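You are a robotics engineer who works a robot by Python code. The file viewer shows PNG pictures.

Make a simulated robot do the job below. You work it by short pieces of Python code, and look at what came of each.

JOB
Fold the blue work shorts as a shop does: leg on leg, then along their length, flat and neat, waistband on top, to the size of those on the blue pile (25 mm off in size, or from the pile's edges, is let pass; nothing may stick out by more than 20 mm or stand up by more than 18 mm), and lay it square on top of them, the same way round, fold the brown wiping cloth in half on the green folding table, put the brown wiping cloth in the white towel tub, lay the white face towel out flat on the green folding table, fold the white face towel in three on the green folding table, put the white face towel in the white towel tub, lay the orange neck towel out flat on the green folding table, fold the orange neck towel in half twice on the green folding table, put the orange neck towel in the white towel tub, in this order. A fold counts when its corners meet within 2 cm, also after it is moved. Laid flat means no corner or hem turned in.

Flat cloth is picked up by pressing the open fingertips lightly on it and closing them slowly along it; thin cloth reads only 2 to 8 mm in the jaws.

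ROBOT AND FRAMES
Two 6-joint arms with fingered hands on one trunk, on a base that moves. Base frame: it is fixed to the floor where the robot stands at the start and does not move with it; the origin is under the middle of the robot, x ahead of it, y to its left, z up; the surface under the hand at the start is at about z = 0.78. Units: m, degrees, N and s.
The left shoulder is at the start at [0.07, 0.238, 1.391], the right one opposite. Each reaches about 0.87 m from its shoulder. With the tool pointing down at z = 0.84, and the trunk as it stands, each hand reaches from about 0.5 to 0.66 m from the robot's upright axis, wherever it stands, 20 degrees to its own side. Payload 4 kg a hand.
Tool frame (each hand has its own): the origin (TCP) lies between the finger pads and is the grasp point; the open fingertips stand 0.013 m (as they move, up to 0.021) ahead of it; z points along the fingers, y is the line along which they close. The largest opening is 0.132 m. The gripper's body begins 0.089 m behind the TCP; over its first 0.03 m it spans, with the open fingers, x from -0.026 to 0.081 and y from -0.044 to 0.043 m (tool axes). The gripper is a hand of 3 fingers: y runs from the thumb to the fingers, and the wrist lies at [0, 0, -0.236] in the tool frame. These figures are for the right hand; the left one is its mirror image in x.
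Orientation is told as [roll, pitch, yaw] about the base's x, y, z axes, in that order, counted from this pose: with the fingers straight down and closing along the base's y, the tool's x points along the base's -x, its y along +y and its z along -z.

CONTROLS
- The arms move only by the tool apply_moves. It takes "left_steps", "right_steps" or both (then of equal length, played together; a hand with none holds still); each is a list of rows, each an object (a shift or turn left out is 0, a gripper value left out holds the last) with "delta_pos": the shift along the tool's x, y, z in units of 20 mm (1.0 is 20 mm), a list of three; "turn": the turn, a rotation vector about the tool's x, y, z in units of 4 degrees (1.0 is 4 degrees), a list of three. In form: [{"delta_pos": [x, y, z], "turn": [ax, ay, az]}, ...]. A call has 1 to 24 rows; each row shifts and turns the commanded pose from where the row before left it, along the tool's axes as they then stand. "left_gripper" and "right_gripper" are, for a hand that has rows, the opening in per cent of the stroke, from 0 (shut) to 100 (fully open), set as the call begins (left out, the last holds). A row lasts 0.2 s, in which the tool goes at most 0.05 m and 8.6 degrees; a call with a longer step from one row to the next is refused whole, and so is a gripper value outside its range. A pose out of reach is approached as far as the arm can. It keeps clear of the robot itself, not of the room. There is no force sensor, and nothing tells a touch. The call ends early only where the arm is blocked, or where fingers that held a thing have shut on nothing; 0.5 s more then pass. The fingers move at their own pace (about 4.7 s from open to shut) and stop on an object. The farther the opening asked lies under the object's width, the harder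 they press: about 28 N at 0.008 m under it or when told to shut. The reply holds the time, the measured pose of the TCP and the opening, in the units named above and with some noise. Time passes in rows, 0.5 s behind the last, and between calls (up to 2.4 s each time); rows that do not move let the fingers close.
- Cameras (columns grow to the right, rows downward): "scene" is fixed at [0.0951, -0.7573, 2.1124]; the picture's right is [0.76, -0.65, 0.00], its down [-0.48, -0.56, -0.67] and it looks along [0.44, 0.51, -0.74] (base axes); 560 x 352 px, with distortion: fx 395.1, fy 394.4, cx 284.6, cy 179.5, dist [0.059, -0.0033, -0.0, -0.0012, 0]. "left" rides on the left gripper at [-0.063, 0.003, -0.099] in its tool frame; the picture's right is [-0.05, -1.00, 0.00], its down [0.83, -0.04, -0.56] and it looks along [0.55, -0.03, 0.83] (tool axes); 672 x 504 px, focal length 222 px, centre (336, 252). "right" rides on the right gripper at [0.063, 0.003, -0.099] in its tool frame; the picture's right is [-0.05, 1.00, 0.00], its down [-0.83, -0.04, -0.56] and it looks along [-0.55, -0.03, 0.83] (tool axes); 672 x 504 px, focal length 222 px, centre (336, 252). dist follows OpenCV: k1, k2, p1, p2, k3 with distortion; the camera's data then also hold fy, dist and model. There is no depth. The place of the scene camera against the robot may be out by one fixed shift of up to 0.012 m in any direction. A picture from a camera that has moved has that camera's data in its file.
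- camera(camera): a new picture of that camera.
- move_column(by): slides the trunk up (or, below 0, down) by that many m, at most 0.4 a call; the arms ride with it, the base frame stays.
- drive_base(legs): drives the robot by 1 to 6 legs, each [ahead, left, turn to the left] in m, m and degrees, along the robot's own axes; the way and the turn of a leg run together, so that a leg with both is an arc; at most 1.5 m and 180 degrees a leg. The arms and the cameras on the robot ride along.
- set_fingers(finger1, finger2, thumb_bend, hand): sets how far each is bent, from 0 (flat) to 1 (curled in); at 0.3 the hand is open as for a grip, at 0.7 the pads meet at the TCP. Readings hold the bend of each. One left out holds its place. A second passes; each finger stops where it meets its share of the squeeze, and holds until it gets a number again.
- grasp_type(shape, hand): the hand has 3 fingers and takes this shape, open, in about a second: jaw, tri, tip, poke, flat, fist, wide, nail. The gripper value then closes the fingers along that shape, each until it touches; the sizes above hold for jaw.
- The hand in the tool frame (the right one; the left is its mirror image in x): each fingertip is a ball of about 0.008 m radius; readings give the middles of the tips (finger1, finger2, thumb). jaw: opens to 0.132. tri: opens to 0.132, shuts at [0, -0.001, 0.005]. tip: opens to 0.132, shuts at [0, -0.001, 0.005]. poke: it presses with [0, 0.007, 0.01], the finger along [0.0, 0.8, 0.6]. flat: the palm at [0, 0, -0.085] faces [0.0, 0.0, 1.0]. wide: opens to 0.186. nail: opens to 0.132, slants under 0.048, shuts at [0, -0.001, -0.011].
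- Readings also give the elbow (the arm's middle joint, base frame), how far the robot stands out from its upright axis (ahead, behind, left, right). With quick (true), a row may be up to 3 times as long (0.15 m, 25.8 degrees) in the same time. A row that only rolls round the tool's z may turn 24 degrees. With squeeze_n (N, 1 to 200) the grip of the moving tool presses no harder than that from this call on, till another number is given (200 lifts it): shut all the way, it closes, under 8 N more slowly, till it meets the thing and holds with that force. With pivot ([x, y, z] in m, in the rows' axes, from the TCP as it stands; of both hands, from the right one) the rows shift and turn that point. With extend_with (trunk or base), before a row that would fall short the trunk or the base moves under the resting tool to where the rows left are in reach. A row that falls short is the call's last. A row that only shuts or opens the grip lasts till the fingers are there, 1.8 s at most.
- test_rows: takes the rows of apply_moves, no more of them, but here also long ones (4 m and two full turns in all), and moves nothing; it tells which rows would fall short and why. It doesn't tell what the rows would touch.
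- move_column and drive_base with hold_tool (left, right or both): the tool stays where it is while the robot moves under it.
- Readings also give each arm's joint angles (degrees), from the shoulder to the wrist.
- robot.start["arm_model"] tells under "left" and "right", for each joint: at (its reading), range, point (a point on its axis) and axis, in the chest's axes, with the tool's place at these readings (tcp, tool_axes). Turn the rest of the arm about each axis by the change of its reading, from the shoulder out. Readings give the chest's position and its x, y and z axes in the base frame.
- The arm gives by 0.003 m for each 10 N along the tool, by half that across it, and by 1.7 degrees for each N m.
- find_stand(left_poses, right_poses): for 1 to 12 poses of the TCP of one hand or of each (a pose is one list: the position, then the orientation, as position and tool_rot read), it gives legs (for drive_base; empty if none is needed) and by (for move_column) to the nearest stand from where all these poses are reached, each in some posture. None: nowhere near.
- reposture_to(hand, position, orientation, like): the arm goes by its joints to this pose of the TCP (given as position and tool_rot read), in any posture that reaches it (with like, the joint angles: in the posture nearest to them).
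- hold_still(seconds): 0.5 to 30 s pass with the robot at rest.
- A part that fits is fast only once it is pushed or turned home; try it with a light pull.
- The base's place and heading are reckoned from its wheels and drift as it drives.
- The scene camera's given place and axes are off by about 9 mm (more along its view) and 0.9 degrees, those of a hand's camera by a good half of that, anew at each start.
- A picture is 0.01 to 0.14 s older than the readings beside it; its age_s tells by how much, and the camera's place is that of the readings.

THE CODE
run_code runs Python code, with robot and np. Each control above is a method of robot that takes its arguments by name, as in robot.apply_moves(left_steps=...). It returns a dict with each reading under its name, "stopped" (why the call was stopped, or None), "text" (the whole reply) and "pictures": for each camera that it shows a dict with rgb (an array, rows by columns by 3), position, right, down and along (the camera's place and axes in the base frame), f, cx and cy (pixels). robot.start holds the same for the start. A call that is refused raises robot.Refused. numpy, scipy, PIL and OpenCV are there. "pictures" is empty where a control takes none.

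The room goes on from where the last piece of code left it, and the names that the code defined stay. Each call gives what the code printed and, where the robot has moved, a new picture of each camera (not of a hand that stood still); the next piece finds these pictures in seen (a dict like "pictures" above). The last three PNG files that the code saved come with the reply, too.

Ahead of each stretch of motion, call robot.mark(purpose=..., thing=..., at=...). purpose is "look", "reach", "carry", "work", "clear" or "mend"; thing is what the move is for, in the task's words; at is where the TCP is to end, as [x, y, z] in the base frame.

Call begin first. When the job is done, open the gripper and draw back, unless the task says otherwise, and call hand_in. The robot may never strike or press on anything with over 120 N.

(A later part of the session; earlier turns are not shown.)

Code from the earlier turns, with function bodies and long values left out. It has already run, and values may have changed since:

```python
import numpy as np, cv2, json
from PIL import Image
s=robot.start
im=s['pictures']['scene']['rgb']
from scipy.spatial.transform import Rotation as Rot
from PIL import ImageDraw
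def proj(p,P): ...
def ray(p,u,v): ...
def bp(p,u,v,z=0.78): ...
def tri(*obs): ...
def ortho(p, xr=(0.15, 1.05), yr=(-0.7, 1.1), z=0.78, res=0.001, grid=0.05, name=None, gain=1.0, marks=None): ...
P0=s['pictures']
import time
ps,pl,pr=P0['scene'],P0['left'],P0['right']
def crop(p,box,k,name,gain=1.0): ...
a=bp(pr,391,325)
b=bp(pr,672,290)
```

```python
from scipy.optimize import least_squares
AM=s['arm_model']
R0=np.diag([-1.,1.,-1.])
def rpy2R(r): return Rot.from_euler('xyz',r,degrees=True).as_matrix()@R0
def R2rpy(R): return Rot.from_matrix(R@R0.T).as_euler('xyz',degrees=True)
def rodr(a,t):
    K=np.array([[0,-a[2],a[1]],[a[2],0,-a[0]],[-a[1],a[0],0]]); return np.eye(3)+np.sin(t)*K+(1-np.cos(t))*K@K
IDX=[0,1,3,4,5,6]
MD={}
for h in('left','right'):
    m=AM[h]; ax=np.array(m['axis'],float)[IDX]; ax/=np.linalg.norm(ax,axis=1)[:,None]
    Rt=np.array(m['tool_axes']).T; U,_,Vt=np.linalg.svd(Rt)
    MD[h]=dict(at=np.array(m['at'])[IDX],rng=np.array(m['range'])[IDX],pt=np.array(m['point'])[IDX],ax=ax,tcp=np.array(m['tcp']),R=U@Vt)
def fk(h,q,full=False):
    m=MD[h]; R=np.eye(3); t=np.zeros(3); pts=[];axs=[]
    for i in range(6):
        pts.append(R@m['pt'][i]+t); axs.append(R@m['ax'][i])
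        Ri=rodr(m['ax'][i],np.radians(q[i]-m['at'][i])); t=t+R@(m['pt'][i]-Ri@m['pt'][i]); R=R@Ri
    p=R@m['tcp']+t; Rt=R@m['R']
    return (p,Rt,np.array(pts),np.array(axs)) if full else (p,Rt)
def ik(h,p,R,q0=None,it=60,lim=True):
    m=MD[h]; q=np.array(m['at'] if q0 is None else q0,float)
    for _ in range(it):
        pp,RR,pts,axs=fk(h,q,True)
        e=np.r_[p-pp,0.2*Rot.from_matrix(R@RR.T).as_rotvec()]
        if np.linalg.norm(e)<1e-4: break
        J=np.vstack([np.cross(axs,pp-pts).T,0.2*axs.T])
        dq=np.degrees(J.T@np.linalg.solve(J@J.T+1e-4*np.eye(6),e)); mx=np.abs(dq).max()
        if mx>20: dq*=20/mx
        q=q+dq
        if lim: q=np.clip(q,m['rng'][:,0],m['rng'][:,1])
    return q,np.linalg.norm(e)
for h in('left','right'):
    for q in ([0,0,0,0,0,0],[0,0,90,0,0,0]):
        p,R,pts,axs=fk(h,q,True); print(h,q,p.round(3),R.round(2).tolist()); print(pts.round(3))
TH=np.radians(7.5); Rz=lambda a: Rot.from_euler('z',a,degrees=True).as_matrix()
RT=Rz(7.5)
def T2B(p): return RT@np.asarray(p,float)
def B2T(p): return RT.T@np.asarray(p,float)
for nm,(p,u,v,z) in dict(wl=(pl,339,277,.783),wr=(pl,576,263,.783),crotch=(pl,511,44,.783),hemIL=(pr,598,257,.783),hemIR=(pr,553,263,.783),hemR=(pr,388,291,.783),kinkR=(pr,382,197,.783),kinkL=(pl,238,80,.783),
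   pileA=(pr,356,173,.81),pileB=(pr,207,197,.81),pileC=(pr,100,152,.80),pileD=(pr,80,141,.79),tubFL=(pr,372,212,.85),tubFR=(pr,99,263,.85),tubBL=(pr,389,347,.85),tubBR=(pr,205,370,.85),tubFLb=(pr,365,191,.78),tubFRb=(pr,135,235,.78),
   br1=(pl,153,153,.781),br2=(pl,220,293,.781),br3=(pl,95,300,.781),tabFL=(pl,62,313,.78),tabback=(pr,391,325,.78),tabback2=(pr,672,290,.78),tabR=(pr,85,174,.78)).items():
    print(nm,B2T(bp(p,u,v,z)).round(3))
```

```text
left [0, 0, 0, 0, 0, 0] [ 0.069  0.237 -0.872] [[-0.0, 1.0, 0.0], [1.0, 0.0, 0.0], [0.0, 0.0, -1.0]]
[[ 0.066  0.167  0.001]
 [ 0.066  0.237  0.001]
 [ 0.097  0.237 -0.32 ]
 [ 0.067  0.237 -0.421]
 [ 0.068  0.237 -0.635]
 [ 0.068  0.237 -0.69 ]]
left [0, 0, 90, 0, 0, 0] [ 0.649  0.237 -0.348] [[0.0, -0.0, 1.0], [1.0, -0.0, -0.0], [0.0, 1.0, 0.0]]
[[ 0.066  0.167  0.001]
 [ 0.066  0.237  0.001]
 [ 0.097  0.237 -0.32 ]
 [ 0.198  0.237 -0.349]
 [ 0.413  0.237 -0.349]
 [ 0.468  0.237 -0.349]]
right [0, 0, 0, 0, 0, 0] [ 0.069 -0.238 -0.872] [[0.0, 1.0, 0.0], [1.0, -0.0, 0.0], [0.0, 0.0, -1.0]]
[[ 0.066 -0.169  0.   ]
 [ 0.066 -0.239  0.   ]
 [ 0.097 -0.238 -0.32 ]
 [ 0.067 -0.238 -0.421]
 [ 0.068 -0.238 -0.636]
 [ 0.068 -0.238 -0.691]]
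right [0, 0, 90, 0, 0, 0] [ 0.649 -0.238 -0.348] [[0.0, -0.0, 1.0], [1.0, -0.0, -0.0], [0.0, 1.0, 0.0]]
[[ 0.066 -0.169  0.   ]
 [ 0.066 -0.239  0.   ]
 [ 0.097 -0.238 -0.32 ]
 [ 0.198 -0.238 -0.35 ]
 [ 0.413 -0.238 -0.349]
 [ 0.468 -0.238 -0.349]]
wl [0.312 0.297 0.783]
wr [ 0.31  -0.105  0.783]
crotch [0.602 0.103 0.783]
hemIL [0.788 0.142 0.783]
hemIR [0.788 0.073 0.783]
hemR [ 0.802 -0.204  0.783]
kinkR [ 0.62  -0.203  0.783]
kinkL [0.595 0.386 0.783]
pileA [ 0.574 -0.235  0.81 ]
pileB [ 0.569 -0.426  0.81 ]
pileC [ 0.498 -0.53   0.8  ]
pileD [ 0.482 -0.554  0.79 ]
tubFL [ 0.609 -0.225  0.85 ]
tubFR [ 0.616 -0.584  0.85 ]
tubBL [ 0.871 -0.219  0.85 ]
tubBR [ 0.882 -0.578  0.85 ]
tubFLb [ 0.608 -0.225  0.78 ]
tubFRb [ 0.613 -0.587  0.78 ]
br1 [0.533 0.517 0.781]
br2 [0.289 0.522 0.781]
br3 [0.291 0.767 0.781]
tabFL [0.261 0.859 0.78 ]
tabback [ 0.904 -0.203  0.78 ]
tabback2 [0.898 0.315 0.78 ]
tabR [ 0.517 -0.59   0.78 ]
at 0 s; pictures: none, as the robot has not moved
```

```python
try:
    import matplotlib; print('mpl ok')
except Exception as e: print(e)
crop(ps,(0,100,240,352),5,'c1.png',1.6)
crop(pl,(200,260,672,504),3,'c2.png',1.0)
def wrist_ik(h,w):
    # position IK for first three joints; w = wrist centre in chest frame
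    sg=1 if h=='left' else -1
    d=np.array(w,float)-np.array([0.0662,0.2367 if h=='left' else -0.2386,0.0006]); 
    L=np.linalg.norm(d)
    a=np.array([0.0305,-0.3205]); b=np.array([-0.029,-0.3155])  # (x,z) upper arm, forearm at zero
    la,lb=np.linalg.norm(a),np.linalg.norm(b)
    c=(L*L-la*la-lb*lb)/(2*la*lb)
    if abs(c)>1: return None
    e=np.arccos(c)+np.arctan2(a[0],-a[1])-np.arctan2(b[0],-b[1])
    bx=b[0]*np.cos(e)-b[1]*np.sin(e); bz=b[0]*np.sin(e)+b[1]*np.cos(e)
    X=a[0]+bx; Z=-(a[1]+bz)
    if abs(sg*d[1])>abs(Z): return None
    r=np.arcsin(sg*d[1]/Z); out=[]
    for rr in (r,np.pi-r):
        Zc=Z*np.cos(rr)
        q1=np.arctan2(d[0],-d[2])-np.arctan2(X,Zc)
        q1=(q1+np.pi)%(2*np.pi)-np.pi
        out.append(np.degrees([q1,rr,e]))
    return out
def aik(h,p,R):
    # all analytic solutions
    w=np.array(p)-0.236*R[:,2]; sols=[]
    o=wrist_ik(h,w)
    if o is None: return sols
    for q3 in o:
        pp,RR,pts,axs=fk(h,np.r_[q3,0,0,0],True)
        a4,a5,a6=axs[3:]
        M=R@RR.T
        t=M@a6; s6=np.sign(a6@a4)
        c5=np.clip(t@a6,-1,1)
        for sg in(1,-1):
            q5=sg*np.arccos(c5)
            v=rodr(a5,q5)@a6
            v_=v-(v@a4)*a4; t_=t-(t@a4)*a4
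            q4=np.arctan2(np.cross(v_,t_)@a4,v_@t_)
            M6=(rodr(a4,q4)@rodr(a5,q5)).T@M
            q6=Rot.from_matrix(M6).as_rotvec()@a6
            sols.append(np.r_[q3,np.degrees([q4,q5,q6])])
    return sols
def margin(h,q):
    r=MD[h]['rng'].copy(); r[2,0]=14
    return np.minimum(q-r[:,0],r[:,1]-q)
for h in('left','right'):
    for q in aik(h,MD[h]['tcp'],MD[h]['R']): print(h,q.round(1))
for zc in (1.39,1.29,1.2):
  for pitch in (0,-25):
    print('chest',zc,'pitch',pitch)
    ys=np.arange(0.75,-0.11,-0.05)
    print('     ',' '.join('%3d'%round(y*100) for y in ys))
    for x in np.arange(0.85,0.14,-0.05):
        row=[]
        for y in ys:
            best=-99
            for q in aik('left',[x,y,0.795-zc],rpy2R([0,pitch,0])):
                best=max(best,margin('left',q)[[0,1,2,4]].min())
            row.append('%3d'%best if best>=0 else '  .')
        print('%.2f '%x,' '.join(row))
```

```text
le named 'matplotlib'
left [  12.4   24.9  104.5 -152.8  115.2  -83.3]
left [  12.4   24.9  104.5   27.2 -115.2   96.7]
left [-58.6 155.1 104.5 -41.8  18.9 -71.5]
left [-58.6 155.1 104.5 138.2 -18.9 108.5]
right [ 36.1  -6.9  72.5 174.1 108.7  92.2]
right [  36.1   -6.9   72.5   -5.9 -108.7  -87.8]
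right [-71.3 186.9  72.5   3.8  36.   93.5]
right [ -71.3  186.9   72.5 -176.2  -36.   -86.5]
chest 1.39 pitch 0
       75  70  65  60  55  50  45  40  35  30  25  20  15  10   5   0  -5 -10
0.85    .   .   .   .   .   .   .   .   .   .   .   .   .   .   .   .   .   .
0.80    .   .   .   .   .   .   .   .   .   .   .   .   .   .   .   .   .   .
0.75    .   .   .   .   .   .   .   .   .   .   .   .   .   .   .   .   .   .
0.70    .   .   .   .   .   .   .   .   .   .   .   .   .   .   .   .   .   .
0.65    .   .   .   .   .   .   .   .   .   .   .   .   .   .   .   .   .   .
0.60    .   .   .   .   .   .   .   .   .   .   .   .   .   .   .   .   .   .
0.55    .   .   .   .   .   .   .  20  29  29  24  19  14   9   5   .   .   .
0.50    .   .   .   .   .  23  35  35  33  30  24  18  12   7   2   .   .   .
0.45    .   .   .   .  29  38  35  32  30  28  24  17  10   4   .   .   .   .
0.40    .   .   .  30  41  38  35  32  29  27  25  16   9   1   .   .   .   .
0.35    .   .  26  44  44  41  38  34  30  28  25  16   6   .   .   .   .   .
0.30    .  14  39  51  48  45  43  38  33  30  25  14   4   .   .   .   .   .
0.25    .  28  46  39  35  33  33  34  35  32  26  13   1   .   .   .   .   .
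0.20    .  36  32  25  22  21  22  24  26  27  26  12   .   .   .   .   .   .
0.15   13  31  19  12   9   9  11  14  17  18  19  11   .   .   .   .   .   .
chest 1.39 pitch -25
       75  70  65  60  55  50  45  40  35  30  25  20  15  10   5   0  -5 -10
0.85    .   .   .   .   .   .   .   .   .   .   .   .   .   .   .   .   .   .
0.80    .   .   .   .   .   .   .   .   .   .   .   .   .   .   .   .   .   .
0.75    .   .   .   .   .   .   .   .   .   .   .   .   .   .   .   .   .   .
0.70    .   .   .   .   .   .   .   .   .   .   .   .   .   .   .   .   .   .
0.65    .   .   .   .   .   .   .   3  18  24  24  19  14  10   .   .   .   .
0.60    .   .   .   .   .   8  27  36  35  30  24  18  13   8   3   .   .   .
0.55    .   .   .   .  20  35  45  43  37  31  24  18  11   5   0   .   .   .
0.50    .   .   .  21  38  49  51  46  39  32  25  17  10   3   .   .   .   .
0.45    .   .  15  37  50  59  55  49  42  34  25  16   8   0   .   .   .   .
0.40    .   .  31  47  51  48  47  46  44  35  25  15   6   .   .   .   .   .
0.35    .  17  40  43  39  37  36  36  37  37  26  14   3   .   .   .   .   .
0.30    .  28  39  31  27  26  26  27  28  29  26  13   1   .   .   .   .   .
0.25    .  33  27  20  16  15  16  17  19  20  21  13   0   .   .   .   .   .
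0.20    .  29  17  10   6   6   7   9  11  12  13  12   .   .   .   .   .   .
0.15    .  21   9   2   .   .   .   1   3   4   5   5   .   .   .   .   .   .
chest 1.29 pitch 0
       75  70  65  60  55  50  45  40  35  30  25  20  15  10   5   0  -5 -10
0.85    .   .   .   .   .   .   .   .   .   .   .   .   .   .   .   .   .   .
0.80    .   .   .   .   .   .   .   .   .   .   .   .   .   .   .   .   .   .
0.75    .   .   .   .   .   .   .   .   .   .   .   .   .   .   .   .   .   .
0.70    .   .   .   .   .   .   .   .   .   .   .   .   .   .   .   .   .   .
0.65    .   .   .   .   .   .   .   .   .   .   .   .   .   .   .   .   .   .
0.60    .   .   .   .   .   .  14  27  26  24  23  19  13   8   4   .   .   .
0.55    .   .   .   .  13  28  24  21  19  17  16  17  12   6   1   .   .   .
0.50    .   .   .  22  28  24  21  17  15  13  12  12   9   3   .   .   .   .
0.45    .   .  23  30  27  24  20  17  13  11   9  10   7   .   .   .   .   .
0.40    .  18  34  33  31  28  24  19  14  10   8   9   3   .   .   .   .   .
0.35    .  35  41  42  41  38  31  24  17  11   8   9   .   .   .   .   .   .
0.30   23  46  38  28  24  28  33  27  23  14  10  10   .   .   .   .   .   .
0.25   34  23   .   .   .   .   .  21  17  14  13   7   .   .   .   .   .   .
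0.20   23   .   .   .   .   .   .   .  12   9   7   4   .   .   .   .   .   .
0.15    .   .   .   .   .   .   .   .   .   5   3   1   .   .   .   .   .   .
chest 1.29 pitch -25
       75  70  65  60  55  50  45  40  35  30  25  20  15  10   5   0  -5 -10
0.85    .   .   .   .   .   .   .   .   .   .   .   .   .   .   .   .   .   .
0.80    .   .   .   .   .   .   .   .   .   .   .   .   .   .   .   .   .   .
0.75    .   .   .   .   .   .   .   .   .   .   .   .   .   .   .   .   .   .
0.70    .   .   .   .   .   .   .  20  28  29  24  19  14   9   5   .   .   .
0.65    .   .   .   .   .  25  37  41  36  30  24  18  12   6   2   .   .   .
0.60    .   .   .  13  34  45  49  45  38  32  24  17  10   4   .   .   .   .
0.55    .   .  15  37  50  51  48  45  42  33  25  16   8   0   .   .   .   .
0.50    .   5  36  51  57  55  51  46  42  36  25  15   5   .   .   .   .   .
0.45    .  29  48  56  52  50  43  38  34  32  26  13   1   .   .   .   .   .
0.40   15  41  45  37  34  34  36  31  27  24  23  11   .   .   .   .   .   .
0.35   28  36  18   .   .   .  19  24  20  18  16   9   .   .   .   .   .   .
0.30   36   .   .   .   .   .   .   9  15  13  11   6   .   .   .   .   .   .
0.25   14   .   .   .   .   .   .   .   6   9   8   4   .   .   .   .   .   .
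0.20    .   .   .   .   .   .   .   .   .   1   4   3   .   .   .   .   .   .
0.15    .   .   .   .   .   .   .   .   .   .   .   .   .   .   .   .   .   .
chest 1.2 pitch 0
       75  70  65  60  55  50  45  40  35  30  25  20  15  10   5   0  -5 -10
0.85    .   .   .   .   .   .   .   .   .   .   .   .   .   .   .   .   .   .
0.80    .   .   .   .   .   .   .   .   .   .   .   .   .   .   .   .   .   .
0.75    .   .   .   .   .   .   .   .   .   .   .   .   .   .   .   .   .   .
0.70    .   .   .   .   .   .   .   .   .   .   .   .   .   .   .   .   .   .
0.65    .   .   .   .   .   .   .  16  21  18  17  18  14   9   5   .   .   .
0.60    .   .   .   .   .  21  16  13  10   8   8   8   9   6   2   .   .   .
0.55    .   .   .  17  18  14  10   7   4   2   1   2   3   3   .   .   .   .
0.50    .   .  22  19  15  11   8   4   1   .   .   .   .   .   .   .   .   .
0.45    .  20  22  20  18  14  10   5   0   .   .   .   .   .   .   .   .   .
0.40    8  26  28  29  29  25  18  11   2   .   .   .   .   .   .   .   .   .
0.35   30  38   .   .   .   .  29  23   9   .   .   .   .   .   .   .   .   .
0.30   42   .   .   .   .   .   .   .  11   2   .   .   .   .   .   .   .   .
0.25    .   .   .   .   .   .   .   .   .   0   .   .   .   .   .   .   .   .
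0.20    .   .   .   .   .   .   .   .   .   .   .   .   .   .   .   .   .   .
0.15    .   .   .   .   .   .   .   .   .   .   .   .   .   .   .   .   .   .
chest 1.2 pitch -25
       75  70  65  60  55  50  45  40  35  30  25  20  15  10   5   0  -5 -10
0.85    .   .   .   .   .   .   .   .   .   .   .   .   .   .   .   .   .   .
0.80    .   .   .   .   .   .   .   .   .   .   .   .   .   .   .   .   .   .
0.75    .   .   .   .   .   .   .   7  20  26  24  19  14  10   .   .   .   .
0.70    .   .   .   .   .  20  33  41  36  30  24  18  12   7   2   .   .   .
0.65    .   .   .   9  32  41  38  35  33  31  24  17  10   4   .   .   .   .
0.60    .   .  16  38  42  39  36  32  29  27  25  16   8   0   .   .   .   .
0.55    .  13  38  46  44  41  37  32  28  24  22  14   4   .   .   .   .   .
0.50    .  35  52  54  54  47  40  35  29  23  21  12   .   .   .   .   .   .
0.45   26  47  47   .   .  34  31  26  22  19  18   9   .   .   .   .   .   .
0.40   38   .   .   .   .   .   .   .  14  11   9   5   .   .   .   .   .   .
0.35    .   .   .   .   .   .   .   .   .   3   2   .   .   .   .   .   .   .
0.30    .   .   .   .   .   .   .   .   .   .   .   .   .   .   .   .   .   .
0.25    .   .   .   .   .   .   .   .   .   .   .   .   .   .   .   .   .   .
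0.20    .   .   .   .   .   .   .   .   .   .   .   .   .   .   .   .   .   .
0.15    .   .   .   .   .   .   .   .   .   .   .   .   .   .   .   .   .   .
at 0 s; pictures: c1.png, c2.png
```

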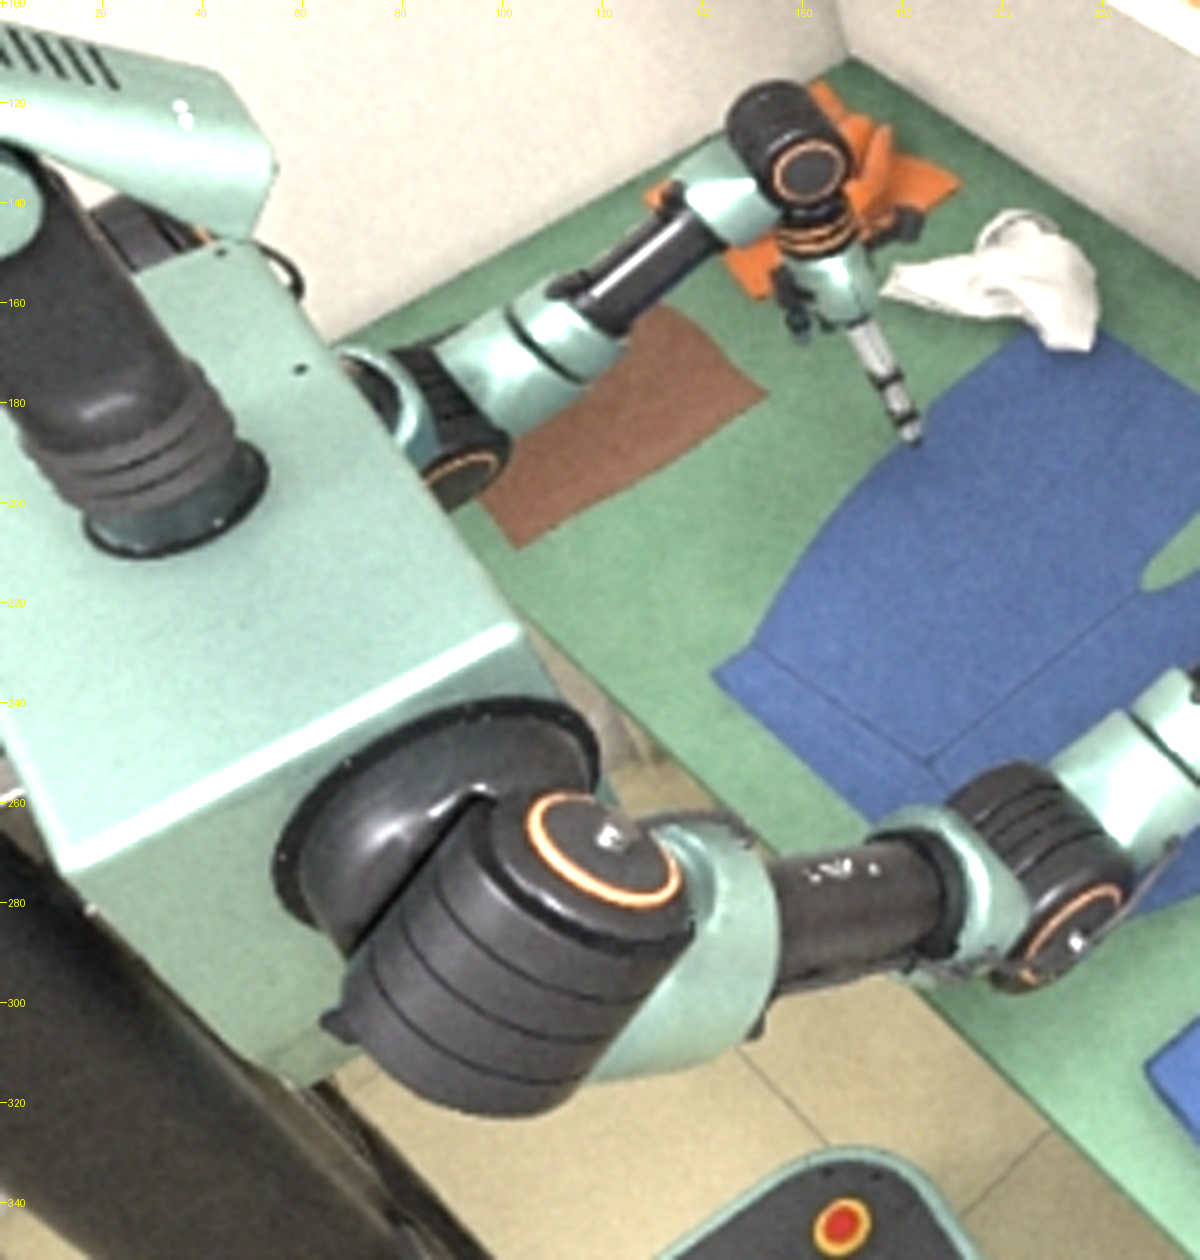

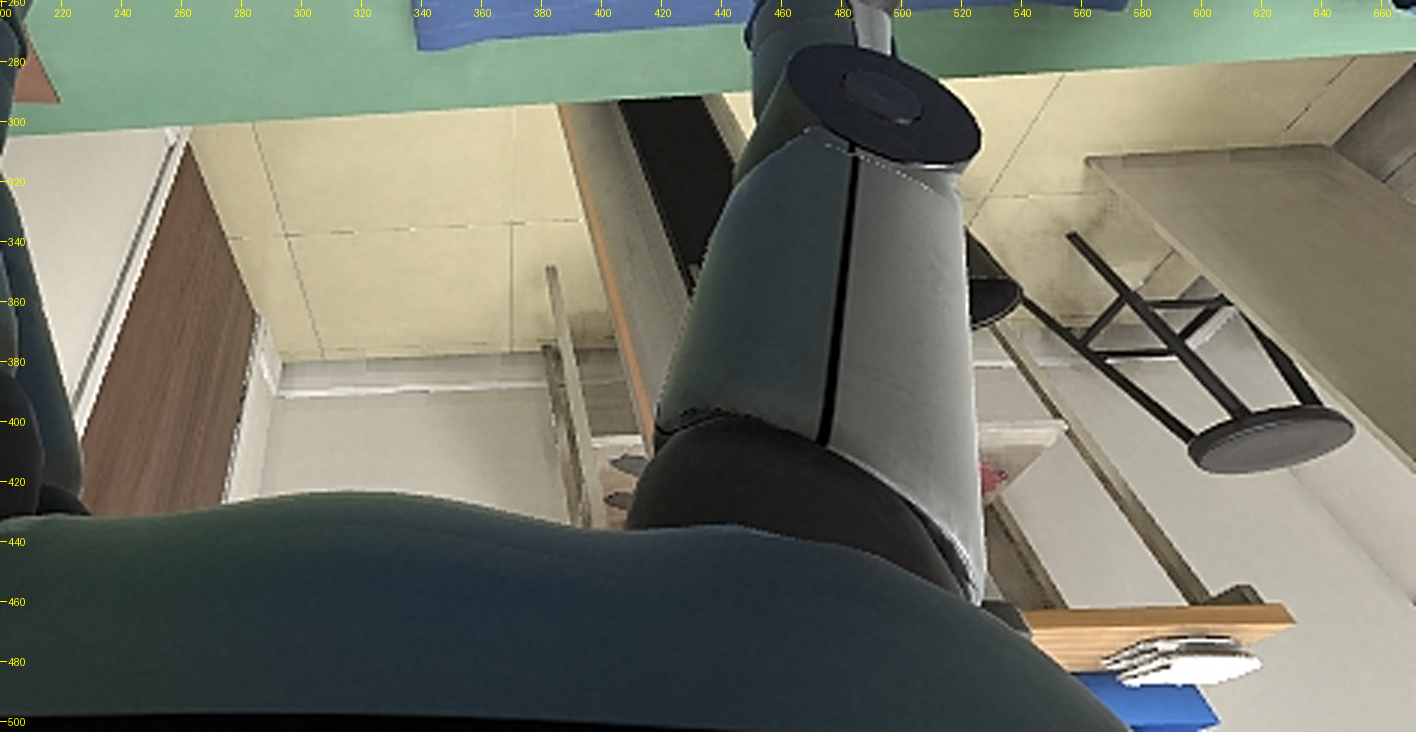

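```python
def tool(r,h): return np.array(r[h+'_position'],float),rpy2R(r[h+'_tool_rot'])
CAL={'scene':np.zeros(6),'left':np.zeros(6),'right':np.zeros(6)}  # shift and turn in the camera's own axes
def fix(p,c,cal=None):
    e=(CAL if cal is None else cal)[c]; q=dict(p)
    Rc=np.stack([p['right'],p['down'],p['along']],1); U,_,Vt=np.linalg.svd(Rc); Rc=U@Vt
    q['position']=np.asarray(p['position'])+Rc@e[:3]; Rn=Rc@Rot.from_rotvec(e[3:]).as_matrix()
    q['right'],q['down'],q['along']=Rn.T; return q
pts={'wl':dict(scene=(141.7,234.9),left=(339,277),dz=.002),
'crotch':dict(scene=(227.8,216.6),left=(511,44),right=(636,133),dz=.002),
'hIL':dict(scene=(252.75,188.0),right=(598,257),dz=.002),
'hIR':dict(scene=(264.4,196.2),right=(553,263),dz=.002),
'b1':dict(scene=(153.0,178.4),left=(153,153),dz=.001),
'b2':dict(scene=(102.9,209.1),left=(219.5,293.5),dz=.001),
'pA':dict(scene=(282.6,263.8),right=(356.5,173.5)),
'pB':dict(scene=(320.6,296.4),right=(207.5,197)),
'pC':dict(scene=(329.9,331.2),right=(100,152)),
'pD':dict(scene=(331.4,338.2),right=(79.5,141.5)),
'tFL':dict(scene=(285.6,250.1),right=(374,211)),
'tBL':dict(scene=(328.1,209.2),right=(389,347.5)),
'tFR':dict(scene=(364.5,310.6),right=(98,262.5)),
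'or':dict(scene=(151.0,159.0),left=(24,102),dz=.004)}
tipR=tool(s,'right'); tipR=tipR[0]+tipR[1]@np.array([0,-0.075,0.004])
tipL=tool(s,'left'); tipL=tipL[0]+tipL[1]@np.array([0,-0.075,0.004])
names=list(pts)
X0=np.array([tri(*[(P0[c],*pts[n][c]) for c in('scene','left','right') if c in pts[n]])[0] for n in names])
def res(x):
    cal={'scene':x[:6],'left':x[6:12],'right':x[12:18]}; zt=x[18]; X=x[19:].reshape(-1,3)
    F={c:fix(P0[c],c,cal) for c in cal}; r=[]
    r+=list(x[:3]/0.008)+list(x[3:6]/np.radians(0.6))
    for o in(6,12): r+=list(x[o:o+3]/0.003)+list(x[o+3:o+6]/np.radians(0.35))
    r.append((zt-0.78)/0.005)
    for n,P in zip(names,X):
        for c in cal:
            if c in pts[n]: r+=list((proj(F[c],P)-pts[n][c])/0.7)
        if 'dz' in pts[n]: r.append((P[2]-zt-pts[n]['dz'])/0.002)
    r+=list((proj(F['scene'],tipR)-(300.5,260.2))/0.7)+list((proj(F['scene'],tipL)-(181.6,186.8))/0.7)
    return np.array(r)
o=least_squares(res,np.r_[np.zeros(18),0.78,X0.ravel()]); x=o.x
print(o.cost,x[18]); 
for i,c in enumerate(('scene','left','right')): CAL[c]=x[6*i:6*i+6].copy(); print(c,(CAL[c][:3]*1000).round(1),np.degrees(CAL[c][3:]).round(2))
for n,P in zip(names,x[19:].reshape(-1,3)): print(n,B2T(P).round(3))
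fs,fl,fr=[fix(P0[c],c) for c in('scene','left','right')]
print('base corner',[bp(fs,172,329,z).round(3) for z in(0.15,0.2,0.25,0.3,0.35)])
print('chest top corners',[(bp(fs,103,225,z).round(3),bp(fs,13,272,z).round(3),bp(fs,47,147,z).round(3)) for z in(1.42,1.46,1.5)])
print('cab',[B2T(bp(fs,370.5,302.5,z)).round(3) for z in(0.9,1.0,1.05,1.1,1.2)],[B2T(bp(fs,440.5,213,z)).round(3) for z in(0.9,1.0,1.05,1.1,1.2)])
print('shelf',[(B2T(bp(fs,397,198.5,z)).round(3),B2T(bp(fs,472,115.5,z)).round(3)) for z in(1.46,1.48,1.5)])
print('table corner',B2T(bp(fs,169.5,111,0.78)),B2T(bp(fl,62,313)),B2T(bp(fs,68,168,0.78)))
def orthoT(p,ur=(0.2,0.95),vr=(-0.65,0.9),z=0.78,res=0.001,grid=0.05,name=None,gain=1.0,marks=None):
    q=dict(p)
    for k in('position','right','down','along'): q[k]=RT.T@np.asarray(p[k])
    return ortho(q,ur,vr,z,res,grid,name,gain,marks)
orthoT(fs,name='o1.png',gain=1.3); orthoT(fl,name='o2.png'); orthoT(fr,name='o3.png',gain=1.1)
```

```text
9.278732641165863 0.7803790410107417
scene [-0.2 -8.8  1.1] [ 0.55  0.18 -0.04]
left [ 0.2  2.1 -0.4] [-0.19 -0.06 -0.32]
right [2.  0.7 1.6] [-0.1  -0.16  0.26]
wl [0.308 0.297 0.783]
crotch [0.6   0.104 0.783]
hIL [0.792 0.142 0.782]
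hIR [0.791 0.072 0.783]
b1 [0.529 0.521 0.781]
b2 [0.28  0.528 0.78 ]
pA [ 0.575 -0.234  0.817]
pB [ 0.569 -0.42   0.816]
pC [ 0.498 -0.518  0.81 ]
pD [ 0.485 -0.535  0.807]
tFL [ 0.604 -0.223  0.865]
tBL [ 0.87  -0.22   0.853]
tFR [ 0.611 -0.569  0.859]
or [0.592 0.634 0.785]
base corner [array([0.204, 0.225, 0.15 ]), array([0.202, 0.2  , 0.2  ]), array([0.199, 0.175, 0.25 ]), array([0.196, 0.151, 0.3  ]), array([0.194, 0.126, 0.35 ])]
chest top corners [(array([ 0.138, -0.109,  1.42 ]), array([-0.035, -0.107,  1.42 ]), array([0.135, 0.218, 1.42 ])), (array([ 0.136, -0.146,  1.46 ]), array([-0.027, -0.144,  1.46 ]), array([0.133, 0.162, 1.46 ])), (array([ 0.134, -0.183,  1.5  ]), array([-0.02 , -0.181,  1.5  ]), array([0.131, 0.106, 1.5  ]))]
cab [array([ 0.626, -0.575,  0.9  ]), array([ 0.574, -0.59 ,  1.   ]), array([ 0.549, -0.597,  1.05 ]), array([ 0.523, -0.605,  1.1  ]), array([ 0.472, -0.62 ,  1.2  ])] [array([ 1.118, -0.569,  0.9  ]), array([ 1.026, -0.585,  1.   ]), array([ 0.98 , -0.592,  1.05 ]), array([ 0.935, -0.6  ,  1.1  ]), array([ 0.843, -0.616,  1.2  ])]
shelf [(array([ 0.578, -0.568,  1.46 ]), array([ 0.961, -0.562,  1.46 ])), (array([ 0.56 , -0.574,  1.48 ]), array([ 0.931, -0.568,  1.48 ])), (array([ 0.543, -0.58 ,  1.5  ]), array([ 0.902, -0.574,  1.5  ]))]
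table corner [0.88493427 0.88009971 0.78      ] [0.25091791 0.86872084 0.78      ] [0.30442256 0.86772394 0.78      ]
at 0 s; pictures: o1.png, o2.png, o3.png
```

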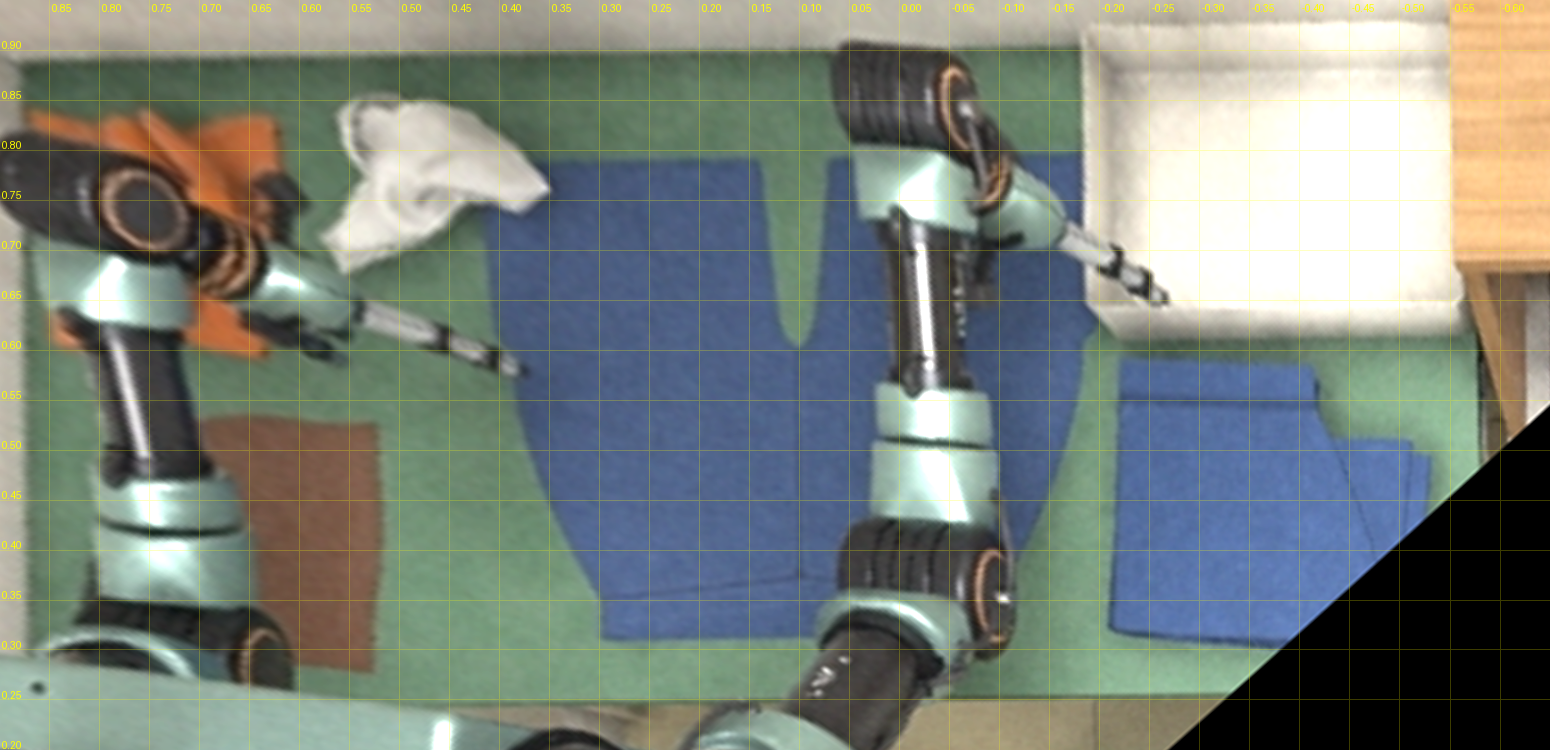

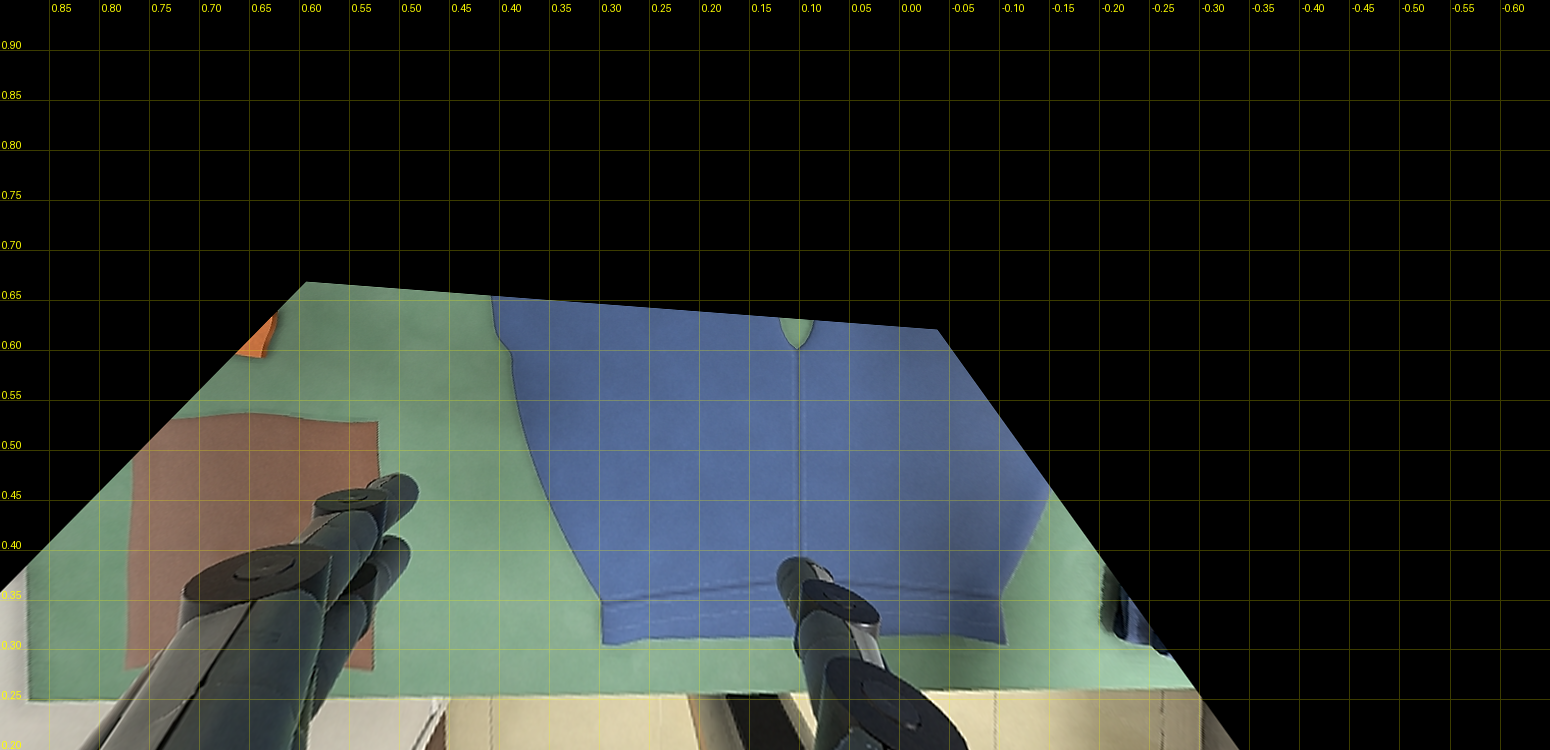

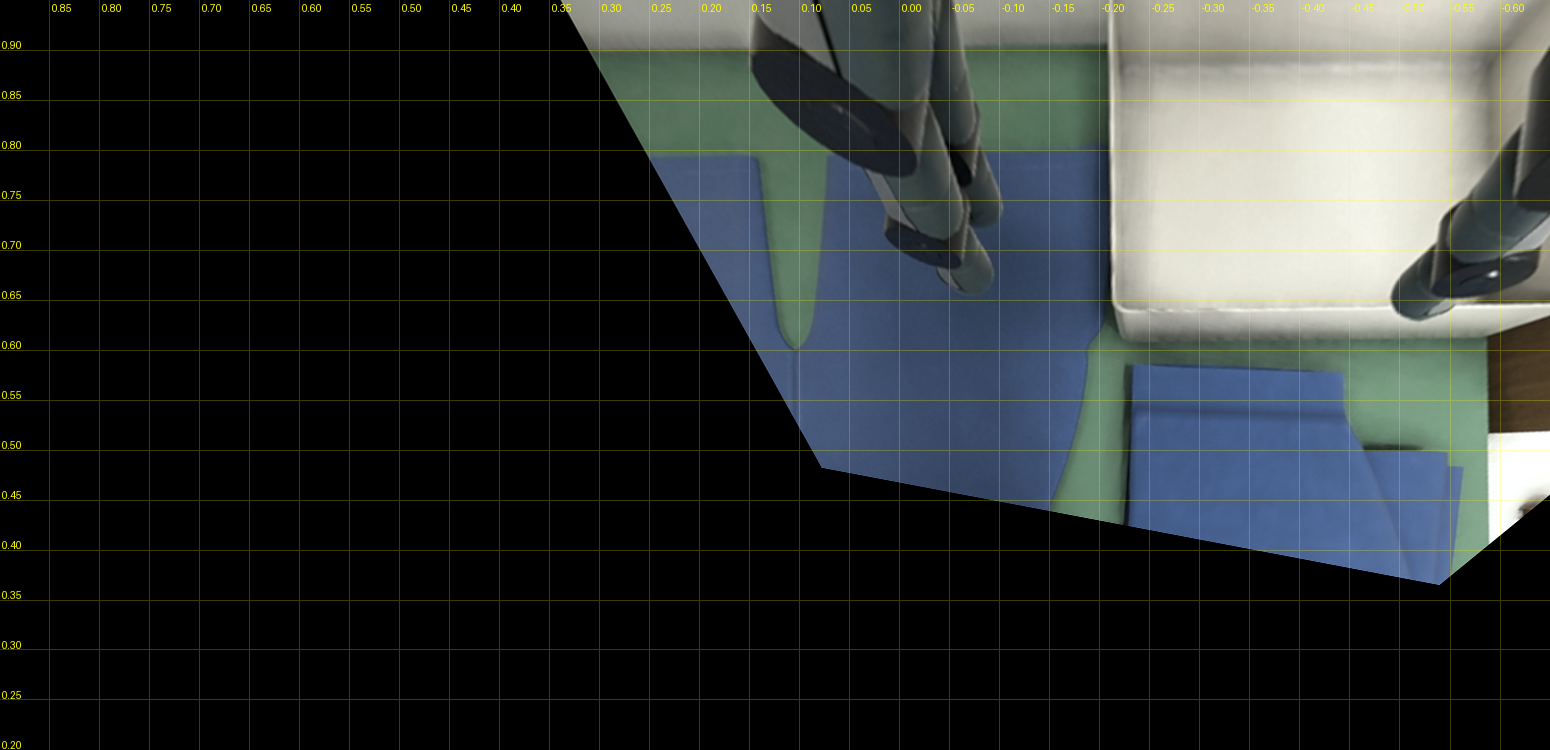

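```python
from scipy.optimize import minimize, differential_evolution
# everything below in table axes (u ahead, v left); stand = (u, v, heading, chest z)
def ori(yaw=0,tu=0,tv=0):
    """tool turned by yaw about the vertical; then the fingers are tipped toward +u by tu and toward +v by tv degrees"""
    return Rot.from_rotvec(np.radians([tv,-tu,0])).as_matrix()@Rz(yaw)@R0
def to_chest(st,p,R):
    Rb=Rz(st[2]); return Rb.T@(np.asarray(p,float)-[st[0],st[1],st[3]])-[0.003,0,0], Rb.T@R
def from_chest(st,P):
    return (np.asarray(P)+[0.003,0,0])@Rz(st[2]).T+[st[0],st[1],st[3]]
def solve(h,st,p,R):
    pc,Rc=to_chest(st,p,R); S=aik(h,pc,Rc)
    S=[q for q in S if q[1]<90 and q[4]<0] 
    return S[0] if S else None
def boxd(P,lo,hi):
    d=np.maximum(np.array(lo)-P,P-np.array(hi)); return np.linalg.norm(np.maximum(d,0),axis=-1)+np.minimum(d.max(-1),0)
BOX={'back':([0.90,-3,0],[2,3,3]),'leftwall':([-3,0.865,0],[2,2,3]),'shelf':([0.54,-0.59,1.455],[1,1,1.8]),'cab':([0.48,-2,0],[1,-0.595,1.16])}
TUB=([0.60,-0.58,0.7],[0.885,-0.218,0.862]); TABLE=([0.245,-0.59,0.70],[0.9,0.87,0.78])
def spheres(h,st,q):
    p,R,pts,axs=fk(h,q,True); S=[];w=pts[4]; sg=1 if h=='right' else -1
    for t in(0,.33,.66,1): S.append((pts[1]*(1-t)+pts[2]*t,0.07 if t in(0,1) else 0.055))
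    for t in(.33,.66): S.append((pts[2]*(1-t)+w*t,0.06))
    S.append((w,0.06)); S.append((p-0.17*R[:,2],0.048)); S.append((p-0.105*R[:,2],0.047)); S.append((p+R@[sg*0.063,0,-0.105],0.026)); S.append((p-0.055*R[:,2],0.042))
    return from_chest(st,np.array([a for a,b in S])),np.array([b for a,b in S])
def clear_arm(h,st,q):
    P,r=spheres(h,st,q); o={k:(boxd(P,*b)-r).min() for k,b in BOX.items()}
    o['tub']=(boxd(P,*TUB)-r).min()
    o['table']=(boxd(P[:8],*TABLE)-r[:8]).min()
    Pc=(P-[st[0],st[1],st[3]])@Rz(st[2])
    o['chest']=(boxd(Pc[2:],[-0.04,-0.15,-0.24],[0.14,0.15,0.08])-r[2:]).min()
    return o
def clear_base(st):
    Rb=Rz(st[2])[:2,:2]; c=np.array(st[:2])
    col=np.array([[-0.03,0.13],[-0.03,-0.13],[-0.2,0.13],[-0.2,-0.13]])@Rb.T+c
    bs=np.array([[0.24,0.24],[0.24,-0.24],[-0.24,0.24],[-0.24,-0.24]])@Rb.T+c
    return dict(col=0.245-col[:,0].max(),wall=0.85-bs[:,1].max(),rightleg=bs[:,1].min()+0.55 if bs[:,0].max()>0.22 else 1)
def score(st,poses,verbose=False):
    m=[];Q={}
    for h,(p,R) in poses.items():
        q=solve(h,st,p,R)
        if q is None:
            pc,Rc=to_chest(st,p,R); w=pc-0.236*Rc[:,2]-[0.066,0.237 if h=='left' else -0.238,0]
            m.append(-30-100*abs(np.linalg.norm(w)-0.5)); continue
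        Q[h]=q; mg=margin(h,q)[[0,1,2,4]]*[1,1,0.5,1]; cl=clear_arm(h,st,q); cl2=dict(cl); cl2['tub']+=0.03
        m+= [mg.min(),min(cl2.values())*300]
        if verbose: print(' ',h,q.round(0),{k:round(v,3) for k,v in cl.items() if v<0.08})
    if len(Q)==2:
        A,ra=spheres('left',st,Q['left']);B,rb=spheres('right',st,Q['right'])
        d=(np.linalg.norm(A[:,None]-B[None],axis=-1)-ra[:,None]-rb[None]).min(); m.append(d*300+3)
        if verbose: print('  arm-arm',round(d,3))
    cb=clear_base(st); m.append(min(cb.values())*300)
    if verbose: print('  base',{k:round(v,3) for k,v in cb.items()})
    return min(m)
def best_stand(PS,x0,fixz=None,n=4,verbose=True):
    best=None; rs=np.random.RandomState(0); sc=np.array([0.05,0.05,10,0.05])
    for i in range(n):
        def f(x):
            st=x*sc
            if fixz: st[3]=fixz
            return -min(score(st,P) for P in PS)+max(0,st[3]-1.47)*500
        xi=np.array(x0)/sc+(rs.randn(4)*0.8 if i else 0)
        o=minimize(f,xi,method='Nelder-Mead',options=dict(maxfev=300,initial_simplex=np.vstack([xi,xi+np.eye(4)])))
        if best is None or o.fun<best.fun: best=o
    st=best.x*sc
    if fixz: st[3]=fixz
    if verbose:
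        print('stand',st.round(3),'margin',round(-best.fun,1))
        for P in PS: score(st,P,True)
    return st
t=time.time()
for far,near,sg in(('left','right',-1),('right','left',1)):
    print('=== far',far)
    for uf in(0.76,0.71):
        best_stand([{far:([uf,0.375,0.795],ori(0)),near:([0.345,0.27,0.795],ori(0))}],[0.15,0.3 if sg<0 else 0.1,sg*30,1.3],n=2)
    best_stand([{far:([0.74,0.12,1.03],ori(0)),near:([0.345,0.11,0.93],ori(0))}],[0.15,0.2 if sg<0 else -0.1,sg*30,1.45],n=2)
    best_stand([{far:([0.74,-0.15,0.81],ori(0,15,0)),near:([0.345,-0.06,0.81],ori(0,-10,20))}],[0.15,0.0 if sg<0 else -0.2,sg*30,1.3],n=2)
print(time.time()-t)
```

```text
=== far left
stand [  0.225   0.54  -18.942   1.345] margin 1.3
  left [ 38. -22.  37. -17. -77. 127.] {'back': np.float64(0.051), 'leftwall': np.float64(0.054), 'chest': np.float64(0.011)}
  right [ -40.   -8.  126.   -6.  -86. -114.] {'chest': np.float64(0.004)}
  arm-arm 0.226
  base {'col': np.float64(0.006), 'wall': np.float64(0.005), 'rightleg': np.float64(0.785)}
stand [  0.222   0.535 -19.775   1.429] margin 2.3
  left [ 38. -21.  19. -19. -60. 132.] {'leftwall': np.float64(0.06), 'chest': np.float64(0.013)}
  right [ -35.   -7.  108.   -6.  -73. -112.] {'chest': np.float64(0.008)}
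  arm-arm 0.23
  base {'col': np.float64(0.008), 'wall': np.float64(0.008), 'rightleg': np.float64(0.778)}
stand [  0.195   0.461 -32.579   1.424] margin 1.5
  left [ 65. -21.  17.  -9. -84. 143.] {'back': np.float64(0.071), 'shelf': np.float64(0.048), 'chest': np.float64(0.062)}
  right [ -17.   -8.  123.   -8. -105. -127.] {'chest': np.float64(0.005)}
  arm-arm 0.235
  base {'col': np.float64(0.005), 'wall': np.float64(0.058), 'rightleg': np.float64(0.679)}
stand [  0.265   0.07  -16.436   1.42 ] margin -8.4
  left [ 38. -31.  12. -44. -51. 152.] {'shelf': np.float64(0.076), 'tub': np.float64(0.026), 'chest': np.float64(0.002)}
  right [ -41.  -17.  110.    0.  -86. -116.] {'chest': np.float64(-0.028)}
  arm-arm 0.143
  base {'col': np.float64(-0.028), 'wall': np.float64(0.482), 'rightleg': np.float64(0.322)}
=== far right
stand [ 0.255  0.117 35.223  1.406] margin -18.3
  right [ 47. -14.  11. -11. -59. -38.] {'shelf': np.float64(0.033), 'chest': np.float64(0.045)}
  left [-47. -41. 109. -32. -58.  40.] {'chest': np.float64(-0.061)}
  arm-arm 0.205
  base {'col': np.float64(-0.061), 'wall': np.float64(0.399), 'rightleg': np.float64(0.332)}
stand [ 0.262  0.13  26.692  1.415] margin -14.5
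  right [ 43. -24.  11. -20. -58. -36.] {'shelf': np.float64(0.046), 'chest': np.float64(0.021)}
  left [-50. -37. 109. -28. -56.  50.] {'chest': np.float64(-0.048)}
  arm-arm 0.182
  base {'col': np.float64(-0.048), 'wall': np.float64(0.398), 'rightleg': np.float64(0.358)}
stand [ 0.213 -0.199 29.044  1.468] margin -2.2
  right [ 63. -24.  11. -11. -77. -37.] {'shelf': np.float64(0.009), 'chest': np.float64(0.056)}
  left [-28. -10. 122.  -9. -94.  56.] {'chest': np.float64(-0.007)}
  arm-arm 0.235
  base {'col': np.float64(-0.005), 'wall': np.float64(0.722), 'rightleg': np.float64(0.025)}
stand [ 0.292 -0.213 15.074  1.47 ] margin -15.7
  right [  3. -24.  63. -34. -55. -60.] {'shelf': np.float64(0.049), 'tub': np.float64(0.027), 'chest': np.float64(-0.052)}
  left [-46. -35.  92. -61. -53.  91.] {'chest': np.float64(-0.052)}
  arm-arm 0.059
  base {'col': np.float64(-0.052), 'wall': np.float64(0.769), 'rightleg': np.float64(0.043)}
6.1714112758636475
at 0 s; pictures: none, as the robot has not moved
```

```python
def opt_key(pL,pR,tL,tR,x0,zc=None,want=6,n=4,w=(1,1,1,1),yaws=(0,0)):
    best=None; rs=np.random.RandomState(1); sc=np.array([0.05,0.05,10,0.05,10,10,10,10]); t0=np.r_[tL,tR]
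    def unpack(x):
        y=x*sc; st=y[:4].copy()
        if zc: st[3]=zc
        return st,{'left':(pL,ori(yaws[0],y[4],y[5])),'right':(pR,ori(yaws[1],y[6],y[7]))},y[4:]
    def f(x):
        st,P,t=unpack(x); return 3*max(0,want-score(st,P))+np.sum(np.array(w)*(t-t0)**2)/100+max(0,st[3]-1.47)*500
    for i in range(n):
        xi=np.r_[x0,t0+np.array([15,0,-10,0])]/sc+(rs.randn(8)*0.7 if i else 0)
        for rep in range(2):
            o=minimize(f,xi,method='Nelder-Mead',options=dict(maxfev=500,initial_simplex=np.vstack([xi,xi+np.eye(8)*(0.7 if rep==0 else 0.3)]))); xi=o.x
        if best is None or o.fun<best.fun: best=o
    st,P,t=unpack(best.x); print('stand',st.round(3),'tilts',t.round(0),'margin',round(score(st,P),1)); score(st,P,True); return st,t
t=time.time()
opt_key([0.76,0.375,0.795],[0.345,0.27,0.795],(0,0),(0,0),[0.15,0.48,-20,1.35],n=3)
opt_key([0.71,0.375,0.795],[0.345,0.27,0.795],(0,0),(0,0),[0.15,0.48,-20,1.35],n=3)
opt_key([0.74,0.13,1.03],[0.345,0.12,0.93],(0,0),(0,0),[0.15,0.35,-25,1.4],n=3)
opt_key([0.74,-0.13,0.81],[0.345,-0.03,0.81],(0,10),(0,30),[0.15,0.05,-35,1.35],n=3)
print(time.time()-t)
```

```text
stand [  0.201   0.525 -19.067   1.354] tilts [-2. -3.  2.  8.] margin 6.0
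  left [ 44. -17.  26.  -9. -72. 124.] {'back': np.float64(0.047), 'leftwall': np.float64(0.069), 'chest': np.float64(0.033)}
  right [ -35.   -4.  122.    5.  -88. -111.] {'chest': np.float64(0.02)}
  arm-arm 0.27
  base {'col': np.float64(0.03), 'wall': np.float64(0.02), 'rightleg': np.float64(0.77)}
stand [  0.131   0.528 -17.372   1.327] tilts [-2. -7.  3. 11.] margin 6.0
  left [ 47. -17.  27.  -5. -73. 121.] {'leftwall': np.float64(0.062), 'chest': np.float64(0.039)}
  right [ -24.   -4.  120.    8.  -97. -108.] {'chest': np.float64(0.02)}
  arm-arm 0.251
  base {'col': np.float64(0.104), 'wall': np.float64(0.022), 'rightleg': np.float64(0.777)}
stand [  0.177   0.468 -34.114   1.421] tilts [-3. -4.  3.  7.] margin 6.0
  left [ 61. -17.  26.  -3. -87. 139.] {'back': np.float64(0.066), 'shelf': np.float64(0.069), 'chest': np.float64(0.064)}
  right [ -13.   -4.  119.    4. -108. -124.] {'chest': np.float64(0.02)}
  arm-arm 0.26
  base {'col': np.float64(0.02), 'wall': np.float64(0.048), 'rightleg': np.float64(0.685)}
stand [  0.182   0.161 -31.265   1.266] tilts [-3. -2. 11. 40.] margin 6.0
  left [ 55. -17.  26.  -6. -83. 136.] {'back': np.float64(0.065), 'tub': np.float64(0.048), 'chest': np.float64(0.054)}
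  right [ -24.   -4.  124.   38. -109. -113.] {'chest': np.float64(0.02)}
  arm-arm 0.259
  base {'col': np.float64(0.022), 'wall': np.float64(0.359), 'rightleg': np.float64(0.381)}
22.349324464797974
at 0 s; pictures: none, as the robot has not moved
```

```python
def row(p0,Ra,p1,Rb):
    return {'delta_pos':[float(v) for v in (Ra.T@(np.asarray(p1)-p0))/0.02],'turn':[float(v) for v in np.degrees(Rot.from_matrix(Ra.T@Rb).as_rotvec())/4]}
def rows_for(p0,Ra,seq):
    out=[]
    for p,R in seq: out.append(row(p0,Ra,p,R)); p0,Ra=np.asarray(p,float),R
    return out
c0=robot.camera(camera='right'); print(c0['text'])
pR,RR=tool(s,'right')
for tgt,o_ in (([0.19,-0.18,0.83],ori(19)),([0.17,-0.16,0.83],ori(19)),([0.19,-0.13,0.83],ori(19,0,10)),([0.22,-0.12,0.83],ori(19))):
    r=robot.test_rows(right_steps=rows_for(pR,RR,[([0.4,-0.2,0.9],ori(0)),(tgt,o_)]))
    q=solve('right',[0,0,0,1.39],tgt,o_)
    print(tgt,q.round(0),round(clear_arm('right',[0,0,0,1.39],q)['chest'],3),r['text'])
```

```text
taken
[0.19, -0.18, 0.83] [ -42.  -20.  124.  -15.  -80. -120.] -0.037 right hand would fall short: row 2 (row 2: the arm would meet the robot's body; short by 0.196 m and 17.0 degrees; no clear posture reaches the last pose from here; it does with the base 0.071 m ahead and 0.071 to the left; it does with the tool turned by [7.0, 13.0, 0.0] degrees about the base axes; with extend_with the robot looks for a place from which the rows are in reach)
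right fingertips at the last pose, as now bent (base frame): [[0.154, -0.114, 0.825], [0.176, -0.107, 0.826], [0.213, -0.251, 0.826]]
[0.17, -0.16, 0.83] [ -47.  -28.  124.  -20.  -75. -125.] -0.05 right hand would fall short: row 2 (row 2: the arm would meet the robot's body; short by 0.224 m and 17.0 degrees; no clear posture reaches the last pose from here; it does with the base 0.071 m ahead and 0.071 to the left; it does with the tool turned by [14.0, 5.0, 0.0] degrees about the base axes; with extend_with the robot looks for a place from which the rows are in reach)
right fingertips at the last pose, as now bent (base frame): [[0.134, -0.094, 0.825], [0.156, -0.087, 0.825], [0.193, -0.231, 0.826]]
[0.19, -0.13, 0.83] [ -43.  -23.  123.   -7.  -81. -123.] -0.045 right hand would fall short: row 2 (row 2: the arm would meet the robot's body; short by 0.209 m and 19.0 degrees; no clear posture reaches the last pose from here; it does with the base 0.071 m ahead and 0.071 to the left; it does with the tool turned by [14.0, 5.0, 1.0] degrees about the base axes; with extend_with the robot looks for a place from which the rows are in reach)
right fingertips at the last pose, as now bent (base frame): [[0.154, -0.065, 0.837], [0.176, -0.057, 0.838], [0.213, -0.2, 0.814]]
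[0.22, -0.12, 0.83] [ -39.  -37.  118.  -29.  -75. -126.] -0.073 right hand would fall short: row 2 (row 2: the arm would meet the robot's body; short by 0.197 m and 18.0 degrees; no clear posture reaches the last pose from here; it does with the base 0.0 m ahead and 0.1 to the left; it does with the tool turned by [28.0, 10.0, 0.0] degrees about the base axes; with extend_with the robot looks for a place from which the rows are in reach)
right fingertips at the last pose, as now bent (base frame): [[0.184, -0.054, 0.826], [0.206, -0.047, 0.826], [0.243, -0.191, 0.827]]
at 0 s; pictures: scene
```

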